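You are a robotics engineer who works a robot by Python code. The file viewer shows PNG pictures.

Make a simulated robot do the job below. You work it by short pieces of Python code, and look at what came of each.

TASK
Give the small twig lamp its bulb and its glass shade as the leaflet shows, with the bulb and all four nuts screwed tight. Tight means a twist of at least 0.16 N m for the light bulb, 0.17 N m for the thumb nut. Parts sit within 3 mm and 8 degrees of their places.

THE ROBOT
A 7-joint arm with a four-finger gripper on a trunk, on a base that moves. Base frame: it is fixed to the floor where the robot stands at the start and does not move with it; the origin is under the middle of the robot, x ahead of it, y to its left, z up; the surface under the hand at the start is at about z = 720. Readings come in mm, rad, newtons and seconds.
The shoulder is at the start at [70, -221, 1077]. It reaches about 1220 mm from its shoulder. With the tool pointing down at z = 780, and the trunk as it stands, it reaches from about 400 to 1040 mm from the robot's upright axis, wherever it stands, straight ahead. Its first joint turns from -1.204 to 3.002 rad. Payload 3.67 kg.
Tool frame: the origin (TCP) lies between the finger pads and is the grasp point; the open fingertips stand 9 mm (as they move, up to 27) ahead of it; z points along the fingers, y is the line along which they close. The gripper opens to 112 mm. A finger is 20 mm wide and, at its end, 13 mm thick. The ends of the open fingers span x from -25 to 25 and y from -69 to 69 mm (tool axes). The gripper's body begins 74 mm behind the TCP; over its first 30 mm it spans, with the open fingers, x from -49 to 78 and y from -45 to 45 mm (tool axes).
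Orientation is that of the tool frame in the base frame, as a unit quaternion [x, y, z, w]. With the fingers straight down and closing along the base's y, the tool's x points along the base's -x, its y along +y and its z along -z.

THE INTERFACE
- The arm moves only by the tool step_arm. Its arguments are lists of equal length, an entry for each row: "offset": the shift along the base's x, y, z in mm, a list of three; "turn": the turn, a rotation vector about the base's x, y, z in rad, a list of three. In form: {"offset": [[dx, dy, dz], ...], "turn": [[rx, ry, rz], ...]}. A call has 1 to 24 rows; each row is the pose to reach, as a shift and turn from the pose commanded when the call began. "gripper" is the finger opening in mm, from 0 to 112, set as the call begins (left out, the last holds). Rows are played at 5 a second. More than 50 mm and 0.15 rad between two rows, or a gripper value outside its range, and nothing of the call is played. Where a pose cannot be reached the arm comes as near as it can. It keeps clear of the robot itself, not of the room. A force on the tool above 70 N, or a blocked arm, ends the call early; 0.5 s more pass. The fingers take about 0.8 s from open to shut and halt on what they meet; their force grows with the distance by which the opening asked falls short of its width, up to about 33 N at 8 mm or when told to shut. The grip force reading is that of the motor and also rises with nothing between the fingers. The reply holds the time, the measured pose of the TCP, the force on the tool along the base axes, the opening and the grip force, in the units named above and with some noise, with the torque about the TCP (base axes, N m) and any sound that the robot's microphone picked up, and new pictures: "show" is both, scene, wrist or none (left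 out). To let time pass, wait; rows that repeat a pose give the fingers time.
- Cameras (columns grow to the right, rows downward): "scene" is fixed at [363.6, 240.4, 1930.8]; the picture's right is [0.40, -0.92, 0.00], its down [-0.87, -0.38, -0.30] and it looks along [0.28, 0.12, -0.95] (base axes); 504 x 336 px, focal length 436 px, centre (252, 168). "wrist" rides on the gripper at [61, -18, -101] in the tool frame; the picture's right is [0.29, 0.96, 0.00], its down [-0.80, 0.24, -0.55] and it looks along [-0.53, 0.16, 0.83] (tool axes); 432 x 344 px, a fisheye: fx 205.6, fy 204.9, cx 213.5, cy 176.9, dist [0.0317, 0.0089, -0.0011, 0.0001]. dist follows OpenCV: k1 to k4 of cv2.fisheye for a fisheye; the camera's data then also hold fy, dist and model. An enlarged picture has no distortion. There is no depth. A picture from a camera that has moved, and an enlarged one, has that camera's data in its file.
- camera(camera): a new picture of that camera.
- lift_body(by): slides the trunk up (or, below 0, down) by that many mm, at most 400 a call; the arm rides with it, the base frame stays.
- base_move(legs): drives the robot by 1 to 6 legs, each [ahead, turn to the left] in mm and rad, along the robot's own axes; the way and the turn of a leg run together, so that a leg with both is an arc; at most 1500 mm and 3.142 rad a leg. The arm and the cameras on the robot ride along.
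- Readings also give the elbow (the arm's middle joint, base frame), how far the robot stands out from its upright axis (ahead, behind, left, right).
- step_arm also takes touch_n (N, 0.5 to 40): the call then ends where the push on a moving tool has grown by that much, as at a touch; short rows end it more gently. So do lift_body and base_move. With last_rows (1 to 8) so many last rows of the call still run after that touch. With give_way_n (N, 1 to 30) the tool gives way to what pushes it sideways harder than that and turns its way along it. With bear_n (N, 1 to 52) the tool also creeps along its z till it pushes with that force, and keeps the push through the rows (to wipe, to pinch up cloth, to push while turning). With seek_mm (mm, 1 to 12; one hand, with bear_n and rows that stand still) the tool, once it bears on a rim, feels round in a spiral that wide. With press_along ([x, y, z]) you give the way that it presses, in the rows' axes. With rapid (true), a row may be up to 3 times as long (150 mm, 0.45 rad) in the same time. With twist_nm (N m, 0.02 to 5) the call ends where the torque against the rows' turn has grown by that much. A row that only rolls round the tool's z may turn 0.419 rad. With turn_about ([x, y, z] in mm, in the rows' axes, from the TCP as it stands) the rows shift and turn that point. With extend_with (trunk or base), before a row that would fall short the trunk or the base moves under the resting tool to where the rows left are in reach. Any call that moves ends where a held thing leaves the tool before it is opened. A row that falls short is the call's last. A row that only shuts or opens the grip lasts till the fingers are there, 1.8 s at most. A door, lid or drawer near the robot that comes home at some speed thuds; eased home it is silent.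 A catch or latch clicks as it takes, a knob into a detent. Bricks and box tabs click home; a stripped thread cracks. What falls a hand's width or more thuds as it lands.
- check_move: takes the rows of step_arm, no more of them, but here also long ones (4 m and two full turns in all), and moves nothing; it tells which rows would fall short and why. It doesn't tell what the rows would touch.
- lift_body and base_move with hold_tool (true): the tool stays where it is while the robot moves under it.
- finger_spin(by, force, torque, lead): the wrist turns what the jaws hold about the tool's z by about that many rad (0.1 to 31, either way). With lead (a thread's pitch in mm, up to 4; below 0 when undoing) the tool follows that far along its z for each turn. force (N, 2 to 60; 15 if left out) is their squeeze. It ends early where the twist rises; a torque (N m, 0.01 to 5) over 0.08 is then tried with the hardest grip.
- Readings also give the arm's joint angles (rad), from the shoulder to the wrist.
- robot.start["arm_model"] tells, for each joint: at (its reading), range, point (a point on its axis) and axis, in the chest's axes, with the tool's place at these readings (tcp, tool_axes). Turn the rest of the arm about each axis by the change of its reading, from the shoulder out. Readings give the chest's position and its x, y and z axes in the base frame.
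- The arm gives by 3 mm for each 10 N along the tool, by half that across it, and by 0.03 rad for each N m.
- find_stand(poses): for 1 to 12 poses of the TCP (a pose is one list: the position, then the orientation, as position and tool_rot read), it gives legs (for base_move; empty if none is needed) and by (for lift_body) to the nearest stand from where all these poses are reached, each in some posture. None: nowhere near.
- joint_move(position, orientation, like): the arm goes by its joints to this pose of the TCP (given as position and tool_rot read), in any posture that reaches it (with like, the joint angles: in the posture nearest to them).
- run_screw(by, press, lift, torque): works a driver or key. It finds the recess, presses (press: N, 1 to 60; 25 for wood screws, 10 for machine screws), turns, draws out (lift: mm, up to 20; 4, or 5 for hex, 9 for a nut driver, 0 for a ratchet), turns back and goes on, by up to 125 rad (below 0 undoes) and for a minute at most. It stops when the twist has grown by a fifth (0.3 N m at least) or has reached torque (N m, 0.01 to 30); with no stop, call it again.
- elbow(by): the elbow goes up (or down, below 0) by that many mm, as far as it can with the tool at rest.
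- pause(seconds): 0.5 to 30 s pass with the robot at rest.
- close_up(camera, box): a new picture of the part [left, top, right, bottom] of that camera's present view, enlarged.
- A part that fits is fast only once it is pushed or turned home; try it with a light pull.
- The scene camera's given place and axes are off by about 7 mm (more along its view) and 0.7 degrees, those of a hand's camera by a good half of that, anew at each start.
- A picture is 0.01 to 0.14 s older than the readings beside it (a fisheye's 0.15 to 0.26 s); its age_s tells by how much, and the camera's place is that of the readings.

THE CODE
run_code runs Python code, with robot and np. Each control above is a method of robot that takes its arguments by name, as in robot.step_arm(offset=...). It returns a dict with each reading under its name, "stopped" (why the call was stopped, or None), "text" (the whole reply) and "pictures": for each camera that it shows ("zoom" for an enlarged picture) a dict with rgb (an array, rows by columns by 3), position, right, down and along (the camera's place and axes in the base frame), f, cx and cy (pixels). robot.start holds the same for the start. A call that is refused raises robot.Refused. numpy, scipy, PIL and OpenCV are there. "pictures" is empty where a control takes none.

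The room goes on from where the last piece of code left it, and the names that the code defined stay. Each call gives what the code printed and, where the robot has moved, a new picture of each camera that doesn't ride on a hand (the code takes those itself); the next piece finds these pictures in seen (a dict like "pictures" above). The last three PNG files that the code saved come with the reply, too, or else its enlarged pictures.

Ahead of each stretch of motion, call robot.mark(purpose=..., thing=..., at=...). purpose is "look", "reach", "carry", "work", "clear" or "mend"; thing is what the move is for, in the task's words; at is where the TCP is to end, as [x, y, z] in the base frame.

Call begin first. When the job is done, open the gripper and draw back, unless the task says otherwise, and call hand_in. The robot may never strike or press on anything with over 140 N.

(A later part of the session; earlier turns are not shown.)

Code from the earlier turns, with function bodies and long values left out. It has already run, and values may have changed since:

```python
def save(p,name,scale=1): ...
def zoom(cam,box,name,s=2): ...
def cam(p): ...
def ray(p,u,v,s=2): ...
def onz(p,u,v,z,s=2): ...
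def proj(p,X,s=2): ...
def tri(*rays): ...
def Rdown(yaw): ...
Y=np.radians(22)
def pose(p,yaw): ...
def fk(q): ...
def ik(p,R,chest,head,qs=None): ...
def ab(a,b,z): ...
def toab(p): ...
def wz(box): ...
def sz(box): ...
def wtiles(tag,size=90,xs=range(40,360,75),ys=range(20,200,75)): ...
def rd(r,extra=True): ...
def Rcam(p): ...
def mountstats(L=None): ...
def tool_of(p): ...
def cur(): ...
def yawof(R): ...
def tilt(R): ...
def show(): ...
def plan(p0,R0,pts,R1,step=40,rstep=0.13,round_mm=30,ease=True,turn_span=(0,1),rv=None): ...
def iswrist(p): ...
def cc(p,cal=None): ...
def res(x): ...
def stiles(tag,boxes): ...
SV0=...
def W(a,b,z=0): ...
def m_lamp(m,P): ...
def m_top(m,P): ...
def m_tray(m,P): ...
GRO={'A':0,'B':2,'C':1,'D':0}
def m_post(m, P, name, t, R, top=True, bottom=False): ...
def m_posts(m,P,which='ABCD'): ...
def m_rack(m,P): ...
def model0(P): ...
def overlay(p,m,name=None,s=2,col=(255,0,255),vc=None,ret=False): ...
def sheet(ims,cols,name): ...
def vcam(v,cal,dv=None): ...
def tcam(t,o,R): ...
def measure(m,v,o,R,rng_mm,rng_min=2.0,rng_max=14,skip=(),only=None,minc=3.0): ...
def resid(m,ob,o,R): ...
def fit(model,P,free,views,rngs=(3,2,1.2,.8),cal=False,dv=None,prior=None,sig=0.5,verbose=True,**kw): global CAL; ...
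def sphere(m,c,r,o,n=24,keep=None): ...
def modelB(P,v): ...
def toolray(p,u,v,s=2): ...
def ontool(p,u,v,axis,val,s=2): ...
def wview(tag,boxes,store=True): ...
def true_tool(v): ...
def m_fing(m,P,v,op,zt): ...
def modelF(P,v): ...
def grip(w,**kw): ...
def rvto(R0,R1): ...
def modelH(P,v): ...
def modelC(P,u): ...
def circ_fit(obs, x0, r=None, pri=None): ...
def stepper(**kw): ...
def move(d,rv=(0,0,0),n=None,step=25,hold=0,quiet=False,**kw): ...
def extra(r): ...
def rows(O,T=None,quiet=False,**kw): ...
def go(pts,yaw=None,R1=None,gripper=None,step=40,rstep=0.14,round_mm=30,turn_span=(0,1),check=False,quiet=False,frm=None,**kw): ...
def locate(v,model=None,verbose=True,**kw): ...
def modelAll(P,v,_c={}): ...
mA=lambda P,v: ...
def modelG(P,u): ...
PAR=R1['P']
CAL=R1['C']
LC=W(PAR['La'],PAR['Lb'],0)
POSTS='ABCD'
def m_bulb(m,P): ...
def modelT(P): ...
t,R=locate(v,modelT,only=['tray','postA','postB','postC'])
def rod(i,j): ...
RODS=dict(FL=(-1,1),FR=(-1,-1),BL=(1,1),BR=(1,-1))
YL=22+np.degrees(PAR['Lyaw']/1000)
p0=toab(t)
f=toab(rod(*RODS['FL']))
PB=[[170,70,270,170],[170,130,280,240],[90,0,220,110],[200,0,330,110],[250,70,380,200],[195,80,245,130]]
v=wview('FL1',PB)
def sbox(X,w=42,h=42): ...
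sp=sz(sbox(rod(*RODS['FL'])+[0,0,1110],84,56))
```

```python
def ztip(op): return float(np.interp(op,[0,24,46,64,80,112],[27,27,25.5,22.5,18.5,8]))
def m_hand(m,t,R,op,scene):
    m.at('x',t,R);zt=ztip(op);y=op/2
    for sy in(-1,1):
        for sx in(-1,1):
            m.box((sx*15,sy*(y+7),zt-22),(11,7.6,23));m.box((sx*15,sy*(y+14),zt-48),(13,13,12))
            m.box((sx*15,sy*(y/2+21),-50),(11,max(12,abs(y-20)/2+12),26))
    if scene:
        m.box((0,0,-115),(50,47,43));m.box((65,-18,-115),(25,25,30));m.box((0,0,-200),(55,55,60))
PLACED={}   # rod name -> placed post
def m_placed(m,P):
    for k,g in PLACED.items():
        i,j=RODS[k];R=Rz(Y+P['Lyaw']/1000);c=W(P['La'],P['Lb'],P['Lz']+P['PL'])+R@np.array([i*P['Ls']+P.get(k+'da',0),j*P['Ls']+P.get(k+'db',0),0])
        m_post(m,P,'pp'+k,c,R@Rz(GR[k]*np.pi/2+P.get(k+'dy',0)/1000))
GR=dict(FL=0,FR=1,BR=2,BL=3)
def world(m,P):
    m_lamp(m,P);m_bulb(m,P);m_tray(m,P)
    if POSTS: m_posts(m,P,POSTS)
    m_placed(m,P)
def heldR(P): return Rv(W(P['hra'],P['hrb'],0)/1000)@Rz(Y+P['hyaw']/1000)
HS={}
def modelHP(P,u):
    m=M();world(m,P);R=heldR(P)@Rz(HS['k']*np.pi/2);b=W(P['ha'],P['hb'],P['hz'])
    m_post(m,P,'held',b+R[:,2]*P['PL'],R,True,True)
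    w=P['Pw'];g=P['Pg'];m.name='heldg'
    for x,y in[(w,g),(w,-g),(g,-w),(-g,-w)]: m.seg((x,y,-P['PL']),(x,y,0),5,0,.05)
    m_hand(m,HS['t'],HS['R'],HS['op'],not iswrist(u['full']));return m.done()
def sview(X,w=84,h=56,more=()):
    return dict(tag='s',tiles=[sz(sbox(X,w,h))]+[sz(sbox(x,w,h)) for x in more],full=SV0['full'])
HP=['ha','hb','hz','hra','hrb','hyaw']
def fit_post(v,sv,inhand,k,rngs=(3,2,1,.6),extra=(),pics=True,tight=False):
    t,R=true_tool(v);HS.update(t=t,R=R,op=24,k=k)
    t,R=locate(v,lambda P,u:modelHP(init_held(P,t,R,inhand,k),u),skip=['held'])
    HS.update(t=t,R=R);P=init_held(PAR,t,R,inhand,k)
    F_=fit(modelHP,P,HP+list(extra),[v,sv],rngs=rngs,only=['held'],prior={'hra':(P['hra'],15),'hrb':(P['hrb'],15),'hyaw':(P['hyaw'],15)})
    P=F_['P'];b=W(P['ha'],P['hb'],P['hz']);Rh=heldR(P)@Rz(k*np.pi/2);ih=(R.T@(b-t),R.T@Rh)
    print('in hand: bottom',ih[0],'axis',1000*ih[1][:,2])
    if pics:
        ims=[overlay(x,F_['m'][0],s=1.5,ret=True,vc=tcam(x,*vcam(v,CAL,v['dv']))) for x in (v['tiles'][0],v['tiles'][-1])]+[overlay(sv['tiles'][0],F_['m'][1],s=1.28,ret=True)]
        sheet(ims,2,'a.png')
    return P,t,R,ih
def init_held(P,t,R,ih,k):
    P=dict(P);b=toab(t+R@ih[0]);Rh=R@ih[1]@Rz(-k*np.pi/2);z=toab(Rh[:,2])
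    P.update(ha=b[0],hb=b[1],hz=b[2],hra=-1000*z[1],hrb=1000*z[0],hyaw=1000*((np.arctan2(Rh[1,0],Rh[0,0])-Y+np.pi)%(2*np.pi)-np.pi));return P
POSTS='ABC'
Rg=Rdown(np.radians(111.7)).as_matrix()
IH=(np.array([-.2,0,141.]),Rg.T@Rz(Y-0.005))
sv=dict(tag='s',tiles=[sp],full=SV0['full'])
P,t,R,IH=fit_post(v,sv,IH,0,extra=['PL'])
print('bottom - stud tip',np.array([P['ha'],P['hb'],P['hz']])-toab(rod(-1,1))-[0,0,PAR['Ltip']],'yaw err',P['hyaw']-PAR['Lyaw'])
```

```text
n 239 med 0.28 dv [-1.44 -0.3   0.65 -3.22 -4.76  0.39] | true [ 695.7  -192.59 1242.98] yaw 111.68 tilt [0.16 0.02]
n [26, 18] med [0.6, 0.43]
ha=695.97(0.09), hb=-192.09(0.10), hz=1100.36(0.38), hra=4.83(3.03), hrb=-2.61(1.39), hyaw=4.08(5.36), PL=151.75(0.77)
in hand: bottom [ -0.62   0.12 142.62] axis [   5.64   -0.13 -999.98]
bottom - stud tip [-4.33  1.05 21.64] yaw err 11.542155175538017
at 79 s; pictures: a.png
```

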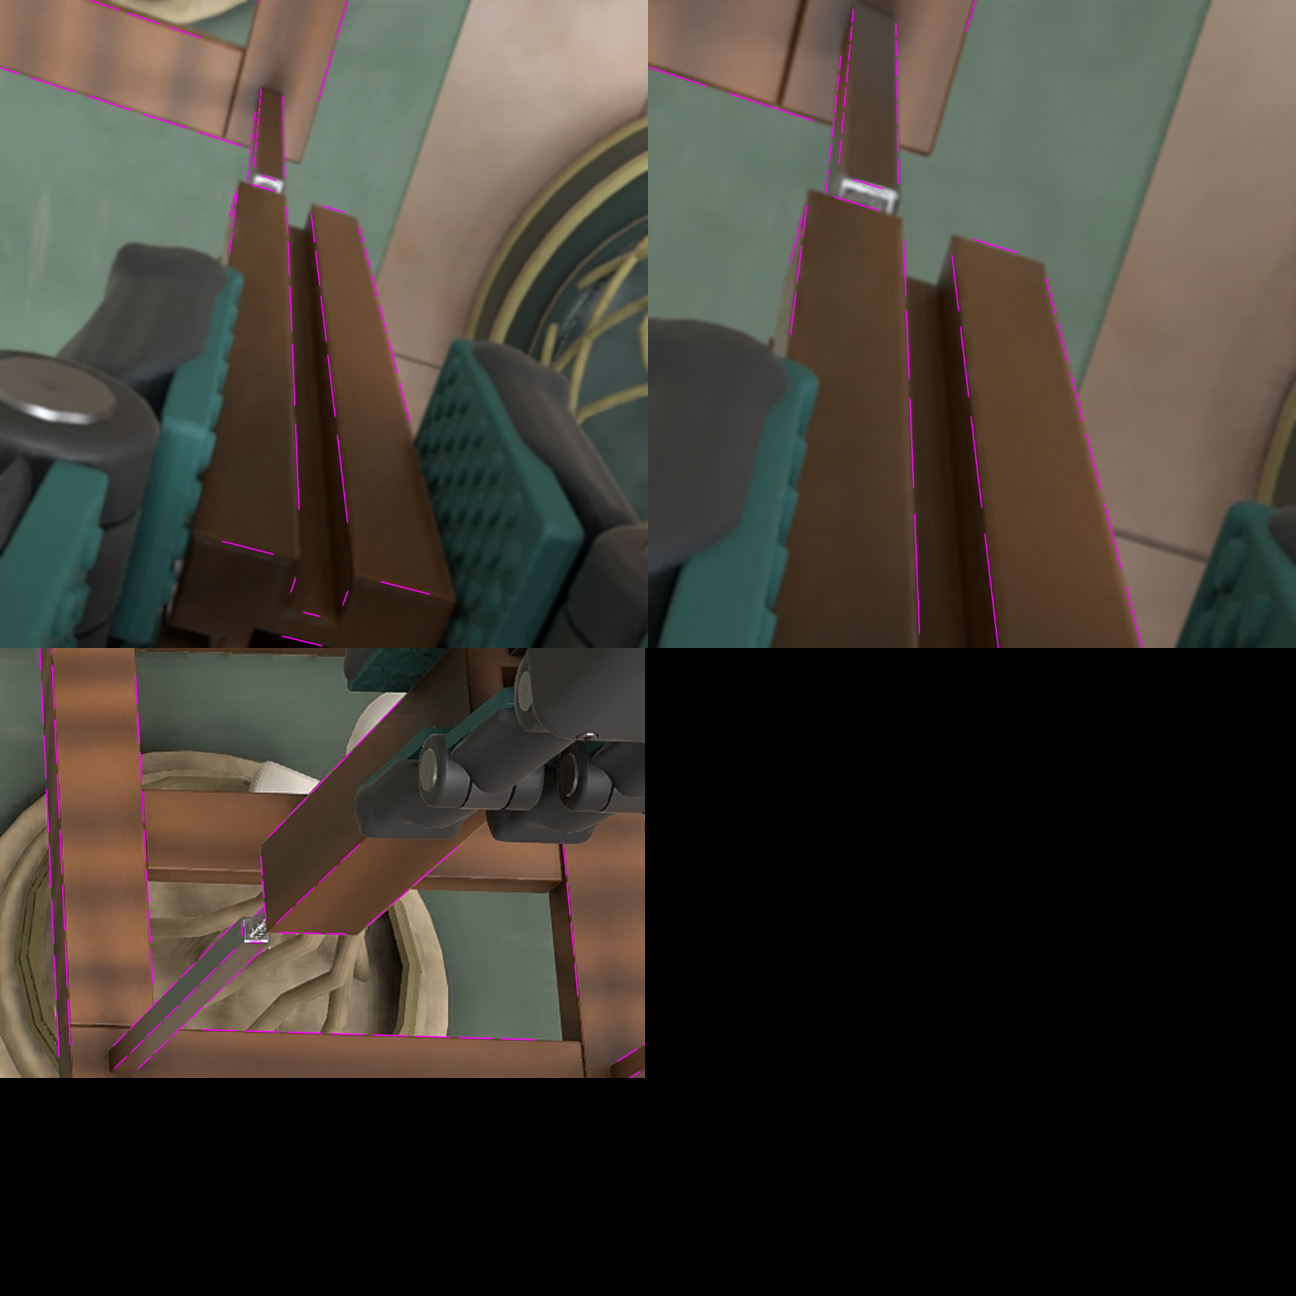

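```python
def post_check(name,k,pics=True,tag='post'):
    global IH,P,t,R,v,sv
    v=wview(tag,PB,store=False);pz=cur()[0][2]-140
    sv=sview(rod(*RODS[name])+[0,0,pz+10]);P,t,R,IH=fit_post(v,sv,IH,k,pics=pics)
    e=np.array([P['ha'],P['hb'],P['hz']])-toab(rod(*RODS[name]))-[0,0,PAR['Ltip']]
    print('>>> bottom - stud tip',e,'tilt',round(P['hra'],1),round(P['hrb'],1),'yaw err',round(P['hyaw']-PAR['Lyaw'],1));return e
r=move(W(4.3,-1.05,-11),n=2)
e=post_check('FL',0)
```

```text
stop: None | t 79.6 pos [723.9, 83.0, 1231.1] F [0.4, 0.0, 0.0] T [-0.03, 0.03, -0.01] open 24.0 grip 32.4
tcp [ 723.7    82.46 1229.65] ab [ 701.89 -194.65 1229.65] yaw 111.64 tilt [-0.11  0.29]
n 228 med 0.27 dv [-1.38  1.06  1.9  -1.74 -1.32  1.23] | true [ 700.98 -193.38 1231.42] yaw 111.71 tilt [-0.03  0.19]
n [26, 17] med [0.67, 1.03]
ha=701.30(0.08), hb=-192.51(0.09), hz=1090.57(0.32), hra=7.64(1.58), hrb=-2.13(1.01), hyaw=-12.64(4.98)
in hand: bottom [ -0.42  -0.21 140.86] axis [   4.39    1.37 -999.99]
>>> bottom - stud tip [ 1.    0.62 11.85] tilt 7.6 -2.1 yaw err -5.2
at 80 s; pictures: scene, a.png
```

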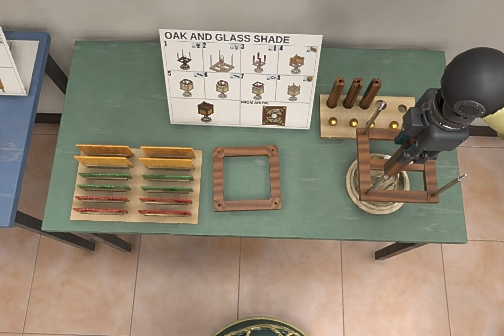

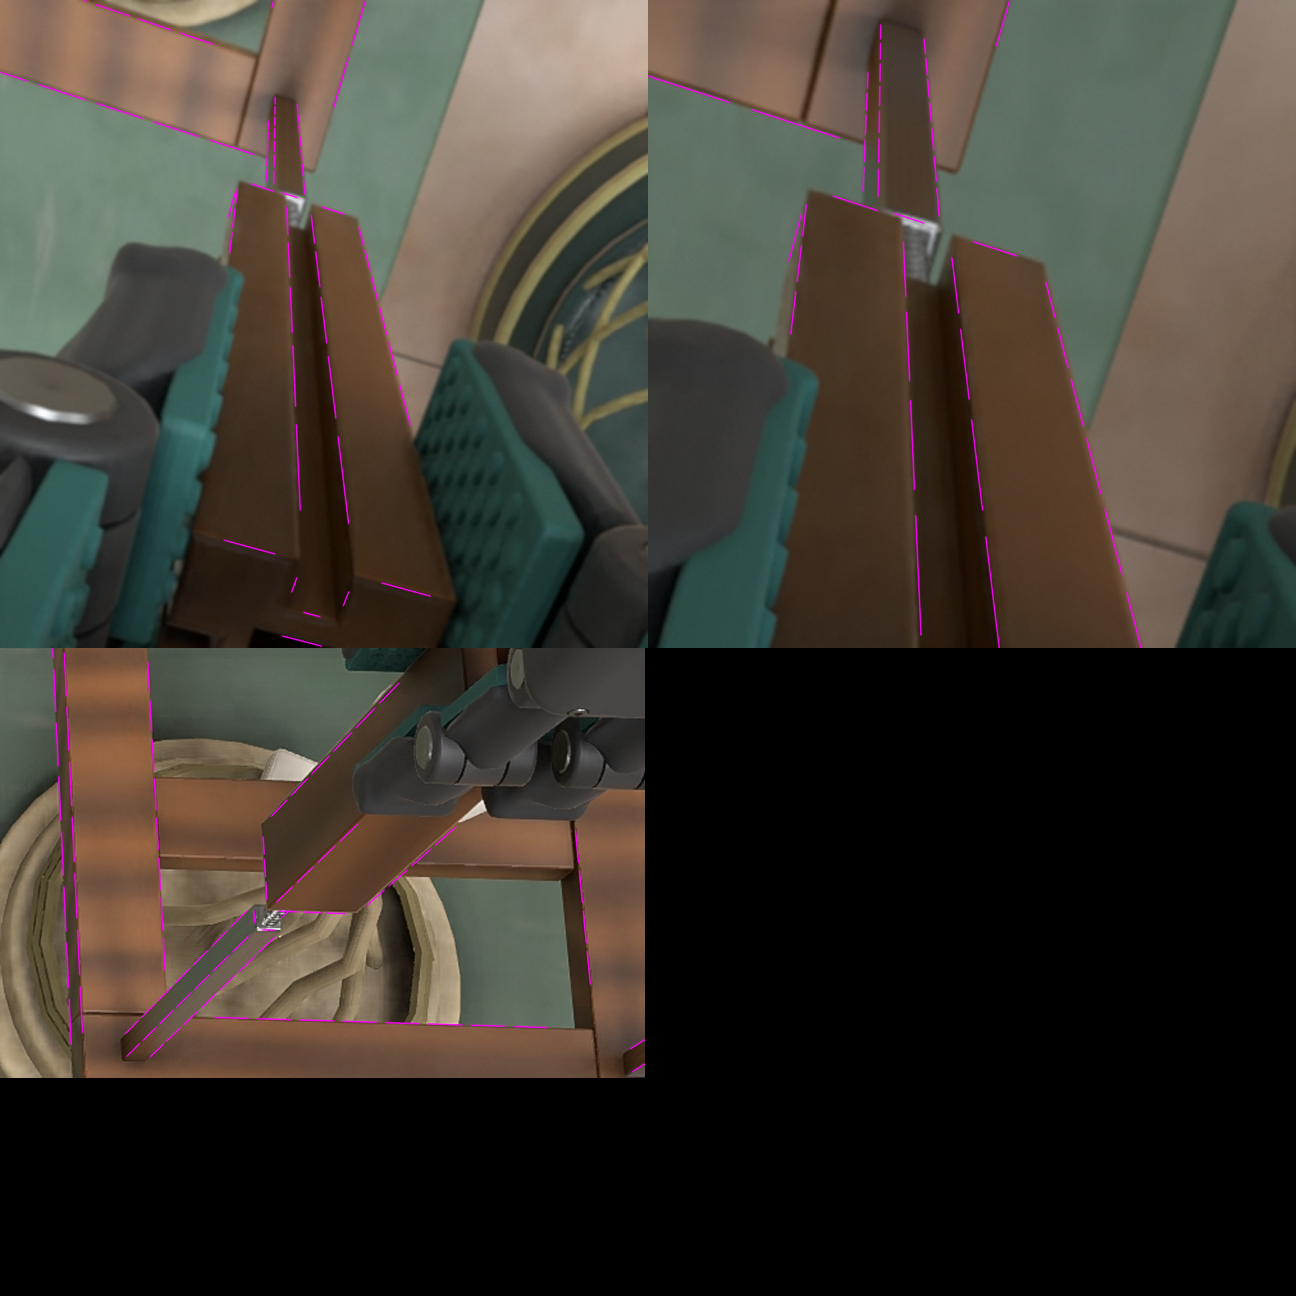

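```python
def corr(e,dz,gain=1.0,rot=.7,first=.35,n=None,step=5,**kw):
    # lateral error e of the held thing's lower end is taken out in the first part of a descent by dz
    rv=-rot*(W(P['hra'],P['hrb'],0)+np.array([0,0,P['hyaw']-HS.get('yaw',PAR['Lyaw'])]))/1000
    d=-gain*W(e[0],e[1],0)+np.cross(rv,t-W(P['ha'],P['hb'],P['hz']));d[2]=0
    n=n or max(2,int(np.ceil(abs(dz)/step)));f=np.arange(1,n+1)/n;g=np.clip(f/first,0,1)
    return rows(g[:,None]*d+f[:,None]*np.array([0,0,dz]),g[:,None]*rv,**kw)
r=corr(e,-30,gain=.85,touch_n=3,step=4,first=.3)
e=post_check('FL',0)
```

```text
stop: None | t 81.7 pos [721.2, 83.4, 1201.3] F [-0.6, 0.3, -0.9] T [-0.04, 0.0, 0.03] open 24.0 grip 32.0
tcp [ 721.9    85.41 1201.37] ab [ 701.33 -191.24 1201.37] yaw 111.68 tilt [ 0.09 -0.24]
n 175 med 0.28 dv [-1.05 -0.38 -0.93 -0.7  -2.07  0.44] | true [ 700.35 -191.35 1200.32] yaw 111.7 tilt [ 0.21 -0.28]
n [27, 17] med [0.44, 0.35]
ha=700.61(0.08), hb=-191.77(0.09), hz=1059.31(0.33), hra=-1.92(1.53), hrb=-2.42(1.07), hyaw=-2.09(5.24)
in hand: bottom [ -0.4   -0.04 141.01] axis [   3.93    0.85 -999.99]
>>> bottom - stud tip [  0.31   1.36 -19.41] tilt -1.9 -2.4 yaw err 5.4
at 82 s; pictures: scene, a.png
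```

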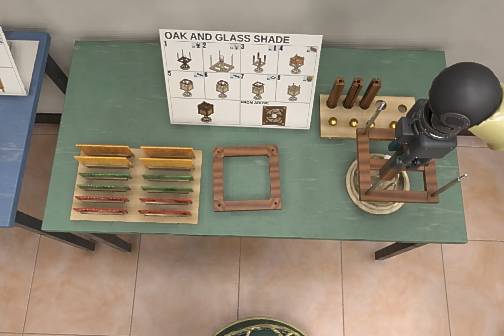

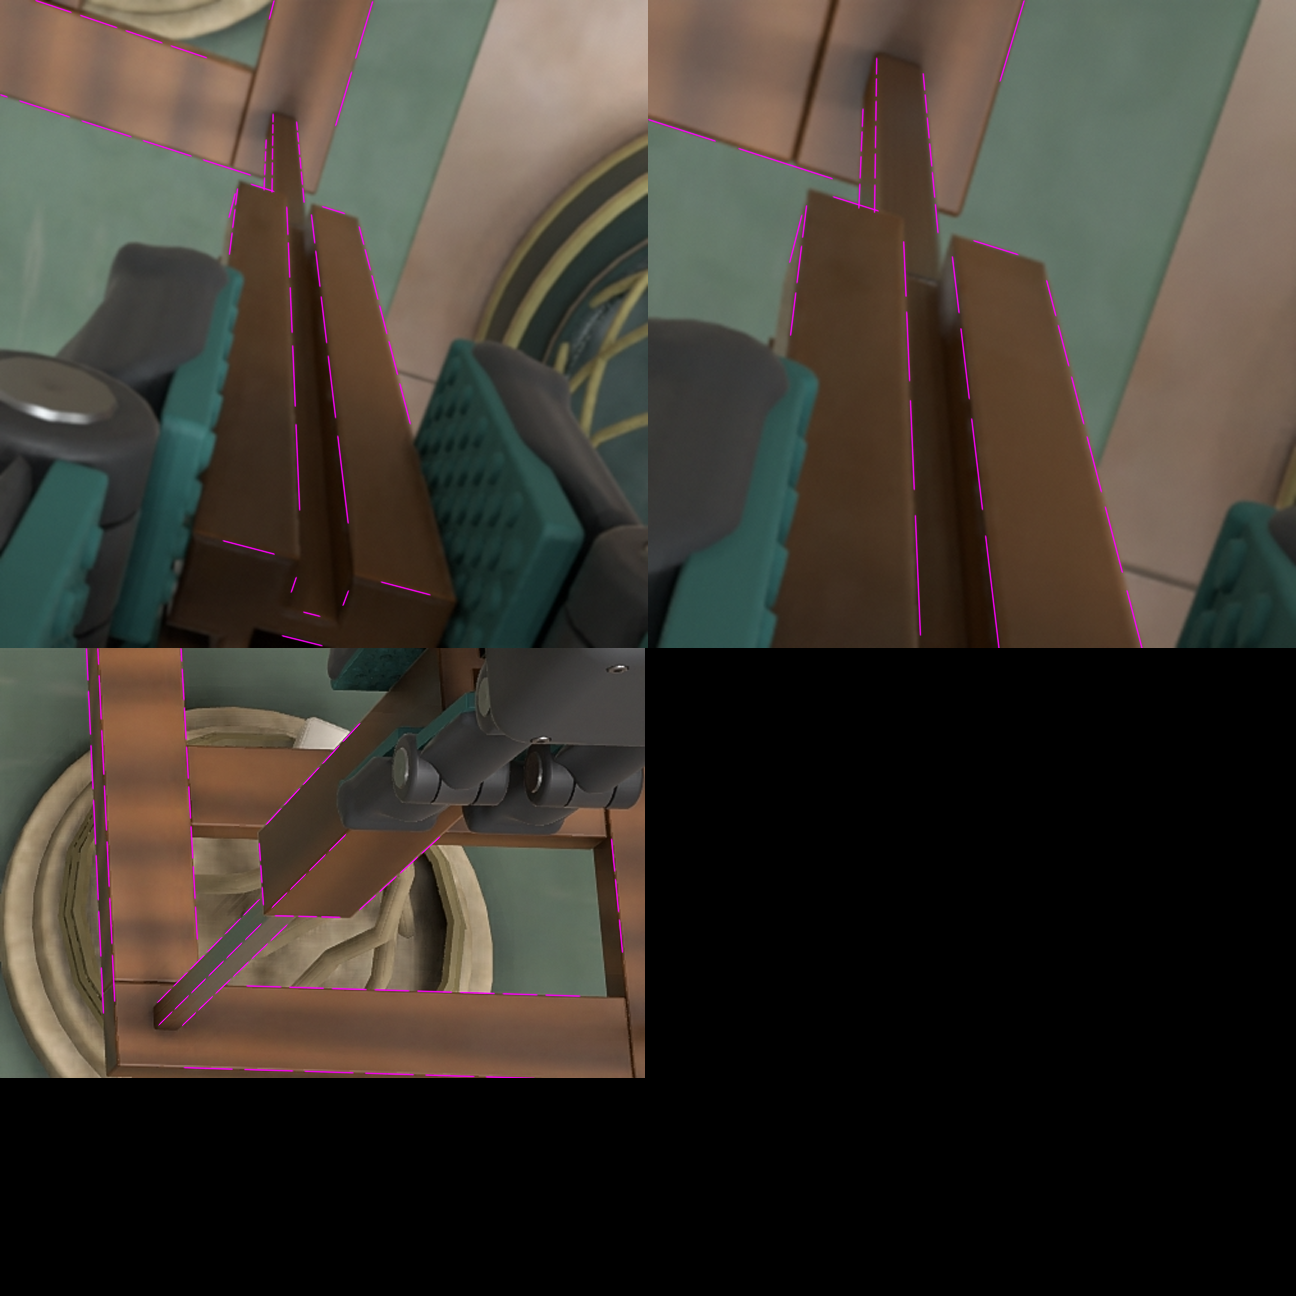

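```python
r=corr(e,-18,gain=1.0,rot=0,touch_n=3,step=2.5,first=.25)
e=post_check('FL',0)
```

```text
stop: None | t 83.6 pos [722.3, 82.6, 1181.8] F [-0.1, 0.5, -0.7] T [0.09, -0.02, 0.0] open 24.0 grip 33.1
tcp [ 721.81   82.97 1183.05] ab [ 700.33 -193.46 1183.05] yaw 111.7 tilt [ 0.1  -0.36]
n 144 med 0.28 dv [ 0.29  0.65  0.41 -0.66  0.68  0.49] | true [ 700.73 -193.01 1183.46] yaw 111.73 tilt [ 0.06 -0.4 ]
n [26, 17] med [0.53, 0.4]
ha=700.36(0.09), hb=-193.44(0.09), hz=1042.12(0.34), hra=-3.16(1.60), hrb=1.13(1.12), hyaw=5.38(5.23)
in hand: bottom [ -0.54   0.16 141.34] axis [   3.73    0.41 -999.99]
>>> bottom - stud tip [  0.06  -0.31 -36.6 ] tilt -3.2 1.1 yaw err 12.8
at 84 s; pictures: scene, a.png
```

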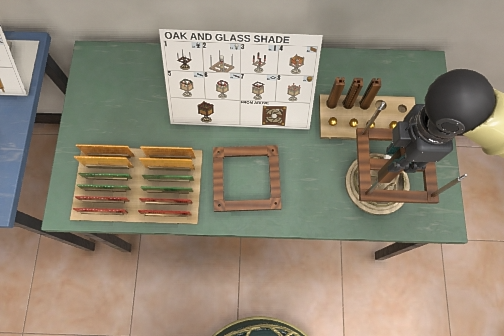

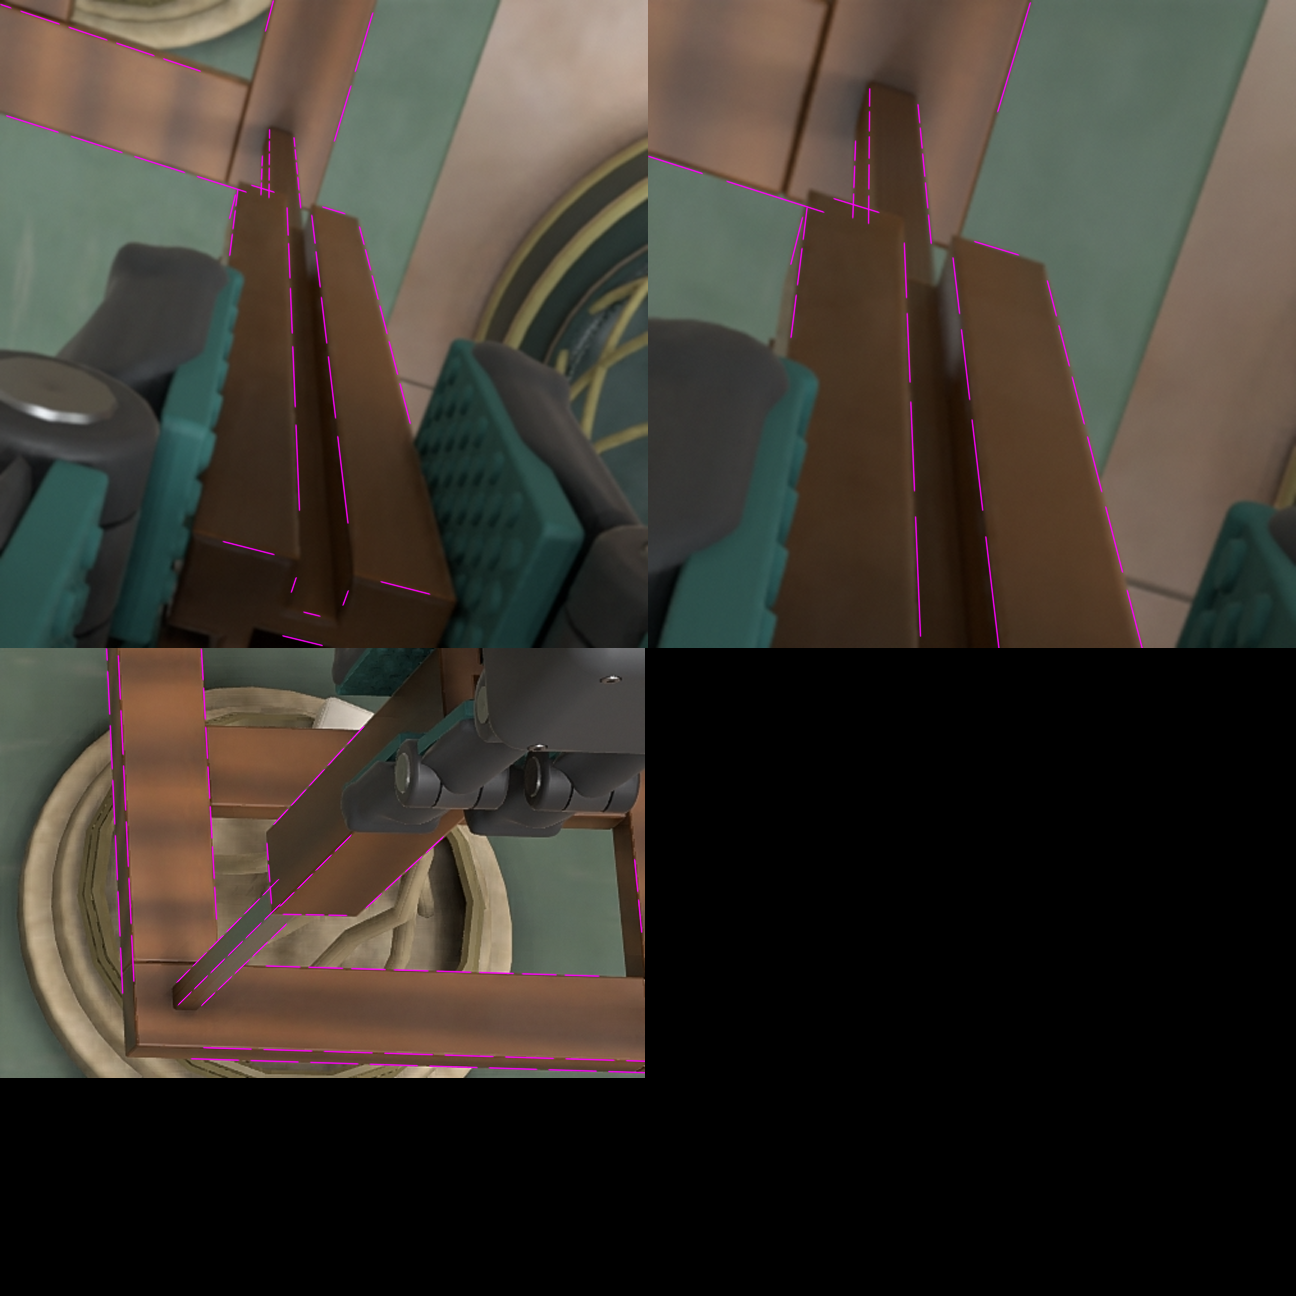

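```python
left=P['hz']-PAR['Lz'];print(left)
zs=np.r_[np.linspace(0,left-8,19)[1:],left-8+np.arange(1,6)*2.4]
r=rows([[0,0,-z] for z in zs],touch_n=5,give_way_n=2)
e=post_check('FL',0);print('above frame',P['hz']-PAR['Lz'])
```

```text
138.5356385710253
stop: stopped in row 23: the force on the tool changed by as much as was asked; the commanded pose now lies on the row's line, as far along as the tool got | t 90.3 pos [722.3, 83.2, 1044.4] F [-0.8, -1.2, 0.8] T [-0.01, 0.0, -0.02] open 24.0 grip 32.1
["stopped in row 23: the force on the tool changed by as much as was asked; the commanded pose now lies on the row's line, as far along as the tool got"]
tcp [ 722.51   82.71 1045.07] ab [ 700.88 -193.97 1045.07] yaw 111.63 tilt [ 0.13 -0.31]
n 57 med 0.24 dv [-0.44  1.15  0.01 -0.37 -0.22  1.23] | true [ 700.84 -192.81 1045.06] yaw 111.7 tilt [ 0.14 -0.33]
n [21, 14] med [0.35, 0.36]
ha=700.72(0.10), hb=-193.26(0.10), hz=903.84(0.45), hra=-3.43(1.74), hrb=0.50(1.11), hyaw=2.18(5.61)
in hand: bottom [ -0.45   0.13 141.22] axis [    2.9     -0.62 -1000.  ]
>>> bottom - stud tip [   0.42   -0.12 -174.88] tilt -3.4 0.5 yaw err 9.6
above frame 0.2586326975887232
at 90 s; pictures: scene, a.png
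```

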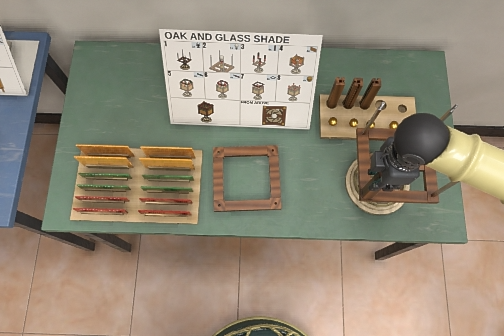

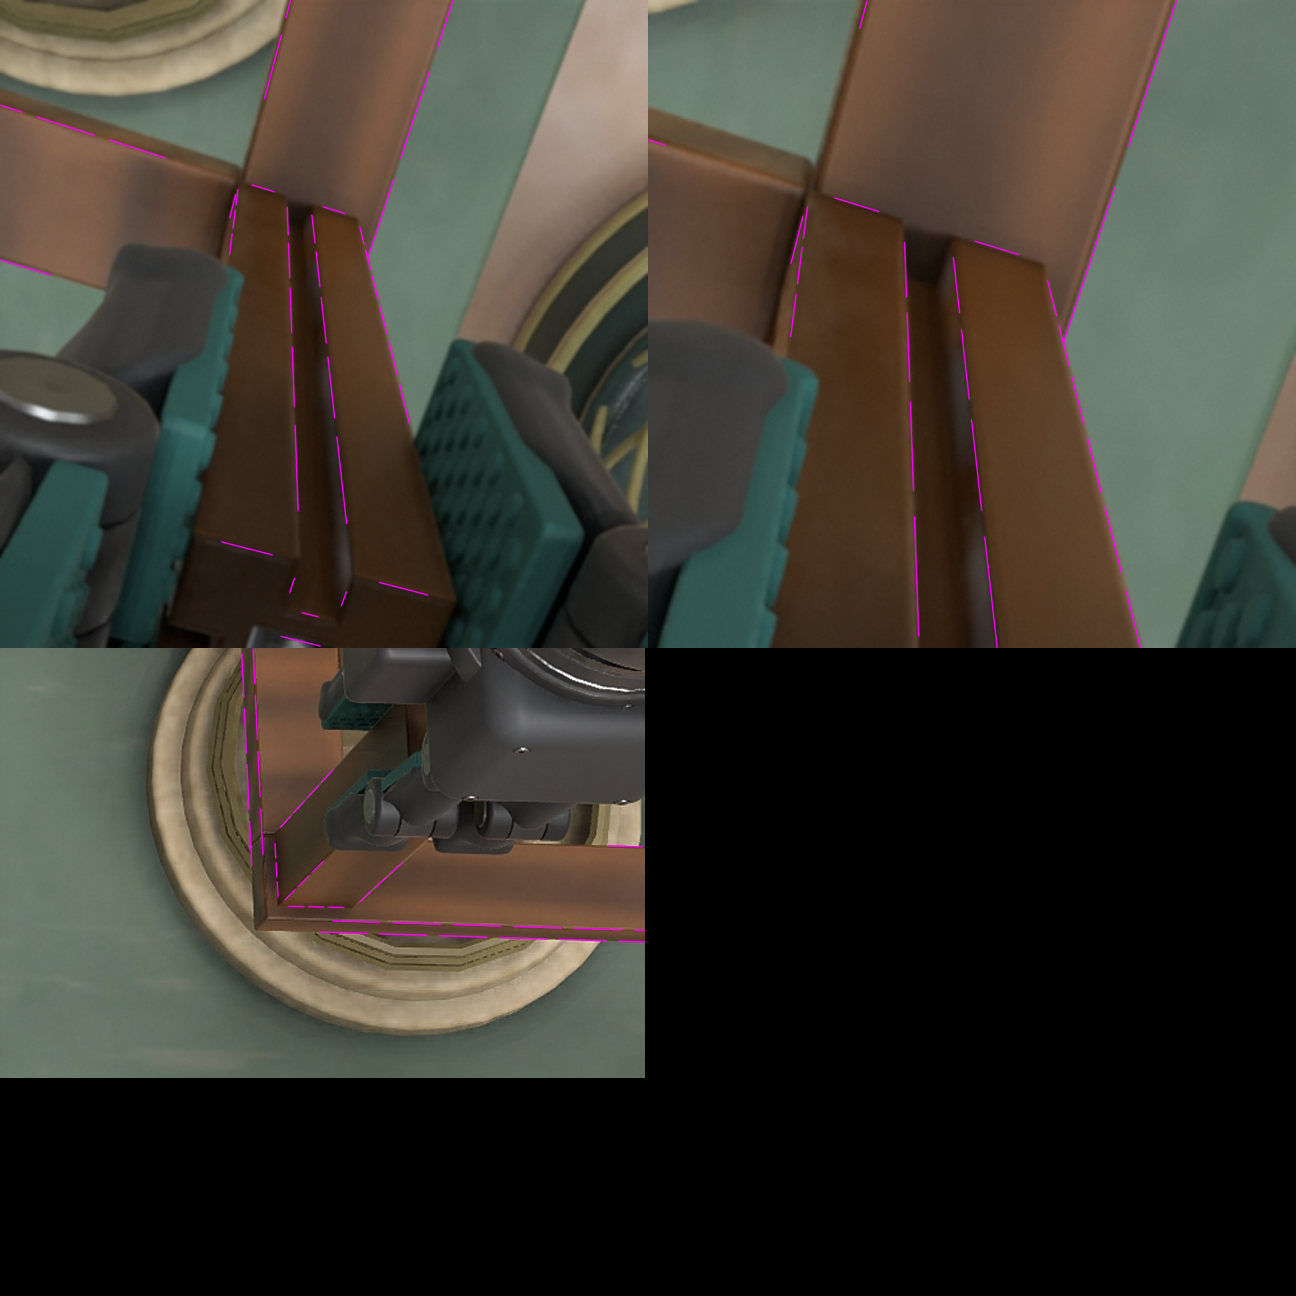

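```python
print(r['joint angles'],r['elbow'])
def go(pts,yaw=None,R1=None,gripper=None,step=40,rstep=0.14,round_mm=30,turn_span=(0,1),check=False,quiet=False,frm=None,pre=0,**kw):
    p0,R0=cur() if frm is None else frm
    if np.ndim(pts)==1: pts=[pts]
    if R1 is None: R1=R0 if yaw is None else Rdown(np.radians(yaw)).as_matrix()
    O,T=plan(p0,R0,pts,R1,step,rstep,round_mm,True,turn_span)
    if pre: O=np.r_[np.zeros((pre,3)),O];T=np.r_[np.zeros((pre,3)),T]
    if check:
        print(len(O),robot.check_move(offset=O[:24].tolist(),turn=T[:24].tolist())['text']);return
    assert len(O)<=24,len(O)
    r=rows(O,T,quiet=quiet,gripper=gripper,**kw);print('q',r['joint angles'],'elbow',r['elbow']);return r
def modelT(P):
    m=M();world(m,P);return m.done()
PLACED['FL']=1
robot.mark(purpose='clear',thing='oak post',at=(rod(*RODS['FL'])+[0,0,1135]).tolist())
r=grip(44)
def to_post(K,here):
    global t,R,v
    robot.mark(purpose='reach',thing='oak post',at=W(PAR[K+'a'],PAR[K+'b'],865).tolist())
    h=toab(here)
    go([W(h[0],h[1],1145),W(PAR[K+'a']-10,PAR[K+'b'],1145),W(PAR[K+'a'],PAR[K+'b'],914)],YL+90,round_mm=55)
    v=wview('post'+K,[[160,60,260,160],[160,140,260,240],[130,0,250,110],[230,0,350,120],[300,80,430,220]]);t,R=locate(v,modelT)
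    print('post top in tool',R.T@(W(PAR[K+'a'],PAR[K+'b'],PAR['Pz'])-t))
    sheet([overlay(x,modelT(PAR),s=1.3,ret=True,vc=tcam(x,*vcam(v,CAL,v['dv']))) for x in v['tiles'][:2]],2,'a.png')
to_post('C',t)
SVp=sview(rod(*RODS['FL'])+[0,0,990]);overlay(SVp['tiles'][0],modelT(PAR),'b.png')
```

```text
[2.532, 1.491, 0.757, 2.347, -1.424, -1.635, -0.401] [672.1, -390.6, 1235.4]
stop: None | t 91.0 pos [723.2, 81.8, 1043.6] F [0.1, 0.3, 0.5] T [0.01, 0.01, -0.02] open 44.4 grip 0.2
['mean force: [-0.4, 0.36, 0.72]']
tcp [ 723.36   82.77 1045.37] ab [ 701.7  -194.23 1045.37] yaw 111.69 tilt [ 0.07 -0.25]
stop: None | t 94.9 pos [1043.4, 157.0, 916.0] F [-0.6, -0.4, -1.0] T [0.03, 0.04, 0.03] open 44.4 grip 0.1
tcp [1043.54  156.83  916.05] ab [1026.3  -245.5   916.05] yaw 111.66 tilt [ 0.04 -0.29]
q [2.053, 1.059, 0.756, 1.504, -1.306, -1.215, -0.932] elbow [772.7, -207.8, 1299.6]
n 139 med 0.38 dv [-0.23  0.77  0.17 -1.18 -1.08  1.11] | true [1026.37 -244.88  916.12] yaw 111.72 tilt [ 0.1  -0.36]
post top in tool [ 2.28  0.04 43.29]
at 95 s; pictures: scene, a.png, b.png
```

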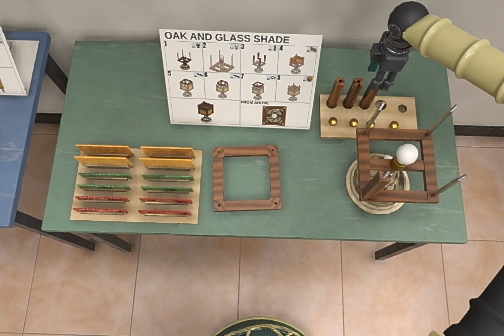

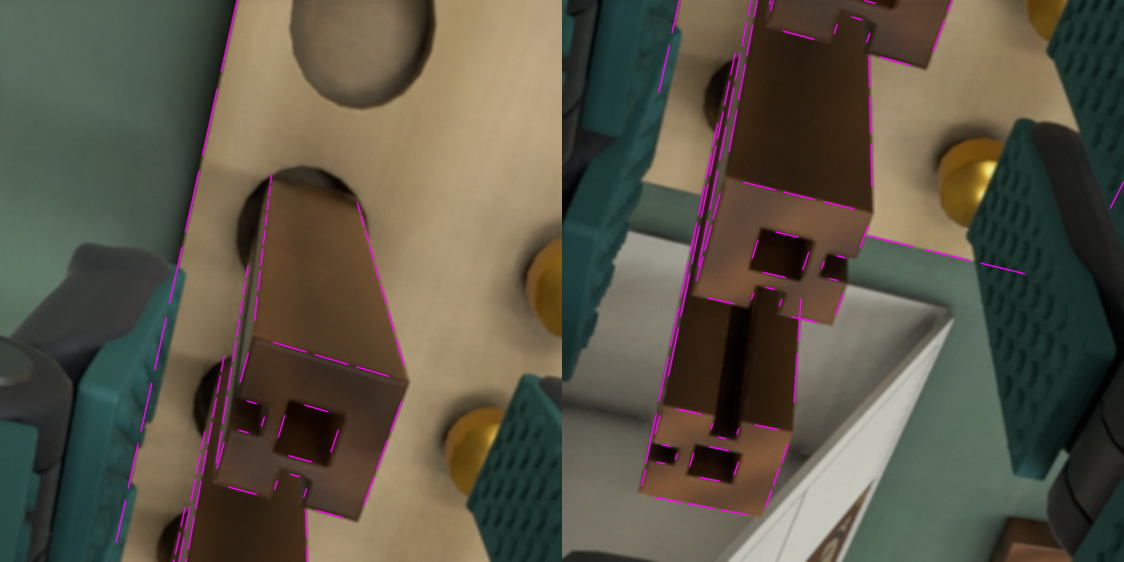

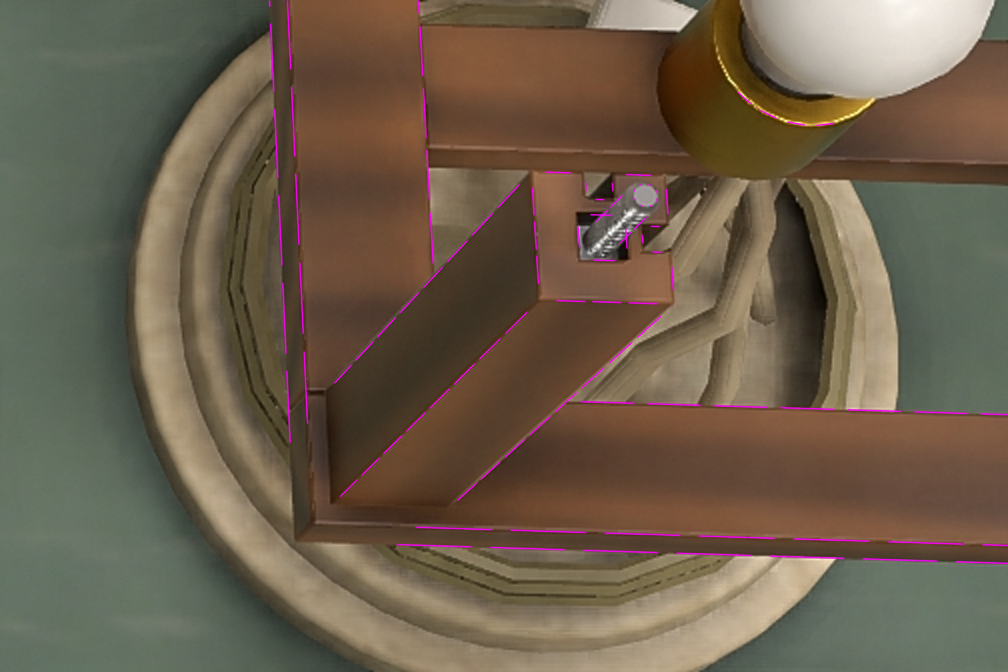

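```python
def half_tilt(R,yaw,g=.5):
    R1=Rdown(np.radians(yaw)).as_matrix();z=R[:,2];rv=np.cross([0,0,-1.],z)   # present tilt
    return Rv((1-g)*rv)@R1
def take_post(K,name,turn=0):
    global t,R,v,IH,POSTS,e
    go(W(PAR[K+'a'],PAR[K+'b'],PAR['Pz']-8),R1=half_tilt(R,YL+90),frm=(t,R),step=26)
    r=grip(16);assert 22<r['opening']<26
    POSTS=POSTS.replace(K,'');p0=toab(cur()[0]);f=toab(rod(*RODS[name]))
    robot.mark(purpose='carry',thing='oak post',at=(rod(*RODS[name])+[0,0,1045]).tolist())
    pts=[W(p0[0],p0[1],1130),W(940,p0[1]*.7+f[1]*.3,1265),W(f[0],f[1],1268),W(f[0],f[1],1239)] if f[0]<800 else [W(p0[0],p0[1],1140),W(950,p0[1]*.5+f[1]*.5,1268),W(f[0],f[1],1270),W(f[0],f[1],1239)]
    go(pts,R1=half_tilt(cur()[1],YL+90+turn),round_mm=70,turn_span=(.15,.9))
    IH=(np.array([-.3,0,141.]),Rg.T@Rz(Y-0.005+GRO[K]*np.pi/2))
    e=post_check(name,GR[name]);return e
e=take_post('C','FR')
```

```text
stop: None | t 95.8 pos [1041.6, 154.9, 863.9] F [-0.3, 0.5, -0.4] T [0.02, -0.01, -0.02] open 44.4 grip 0.0
tcp [1041.51  153.78  862.84] ab [1023.28 -247.57  862.84] yaw 111.72 tilt [-0.17  0.11]
q [1.976, 1.054, 0.752, 1.491, -1.314, -1.136, -0.935] elbow [777.7, -198.7, 1280.7]
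stop: None | t 96.3 pos [1042.1, 154.8, 864.4] F [0.5, 0.1, 0.9] T [0.0, -0.02, 0.02] open 24.2 grip 24.1
['mean force: [-0.38, -0.14, 0.65]']
tcp [1042.45  154.3   863.62] ab [1024.34 -247.45  863.62] yaw 111.2 tilt [-0.18  0.2 ]
stop: None | t 104.7 pos [783.5, -68.7, 1235.7] F [0.2, 0.1, 0.4] T [-0.04, 0.01, -0.01] open 24.2 grip 32.5
tcp [ 783.19  -67.9  1234.48] ab [ 700.72 -356.35 1234.48] yaw 111.78 tilt [-0.04 -0.09]
q [2.845, -0.14, -0.974, 2.108, 0.38, -1.007, -2.389] elbow [393.9, 100.2, 1683.3]
Traceback (most recent call last):
  File "code45", line 13, in take_post
    e=post_check(name,GR[name]);return e
  File "code40", line 4, in post_check
    sv=sview(rod(*RODS[name])+[0,0,pz+10]);P,t,R,IH=fit_post(v,sv,IH,k,pics=pics)
  File "code39", line 29, in sview
    return dict(tag='s',tiles=[sz(sbox(X,w,h))]+[sz(sbox(x,w,h)) for x in more],full=SV0['full'])
                               ~~^^^^^^^^^^^^^
  File "code11", line 6, in sz
    return robot.close_up(camera='scene',box=[float(b) for b in box])['pictures']['zoom']
           ~~~~~~~~~~~~~~^^^^^^^^^^^^^^^^^^^^^^^^^^^^^^^^^^^^^^^^^^^^
Refused: 514.0632134749376 is not a number from 0 to 504
at 105 s; pictures: scene, 388_zoom.png, 389_zoom.png, 390_zoom.png
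```

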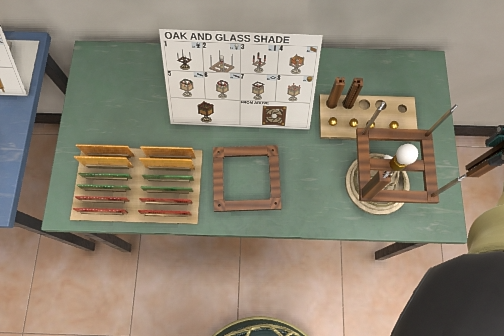

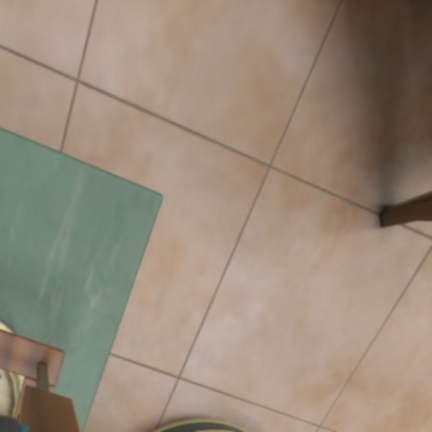

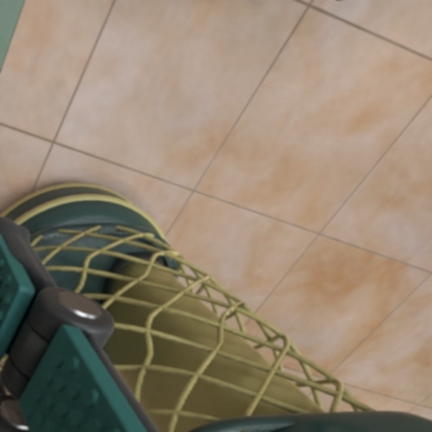

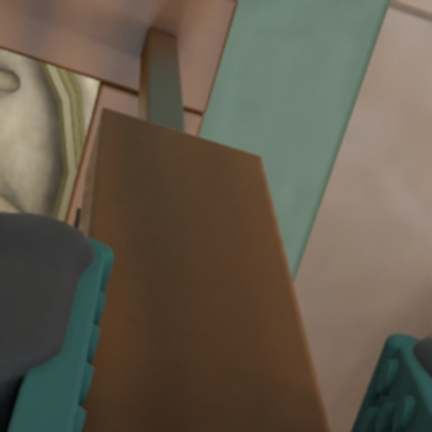

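```python
def sbox(X,w=42,h=42):
    u,v_=proj(cc(SV0['full']),X,1);u=np.clip(u,w/2,504-w/2);v_=np.clip(v_,h/2,336-h/2);return [u-w/2,v_-h/2,u+w/2,v_+h/2]
PB=[[170,70,270,170],[170,130,280,240],[90,0,220,110],[60,70,190,200],[200,0,330,110],[250,70,380,200],[195,80,245,130]]
e=post_check('FR',1);save(v['full'],'b.png',2)
```

```text
n 175 med 0.28 dv [-1.43  0.21  1.   -0.67 -1.74 -0.44] | true [ 699.65 -355.73 1235.38] yaw 111.75 tilt [ 0.06 -0.13]
n [17, 28] med [0.65, 0.66]
ha=701.20(0.08), hb=-357.97(0.08), hz=1094.31(0.29), hra=-16.98(1.38), hrb=-11.23(1.05), hyaw=-10.05(4.90)
in hand: bottom [  1.89  -1.54 141.07] axis [ -14.48   11.17 -999.83]
>>> bottom - stud tip [ 2.09 -4.88 15.6 ] tilt -17.0 -11.2 yaw err -2.6
at 105 s; pictures: a.png, b.png
```

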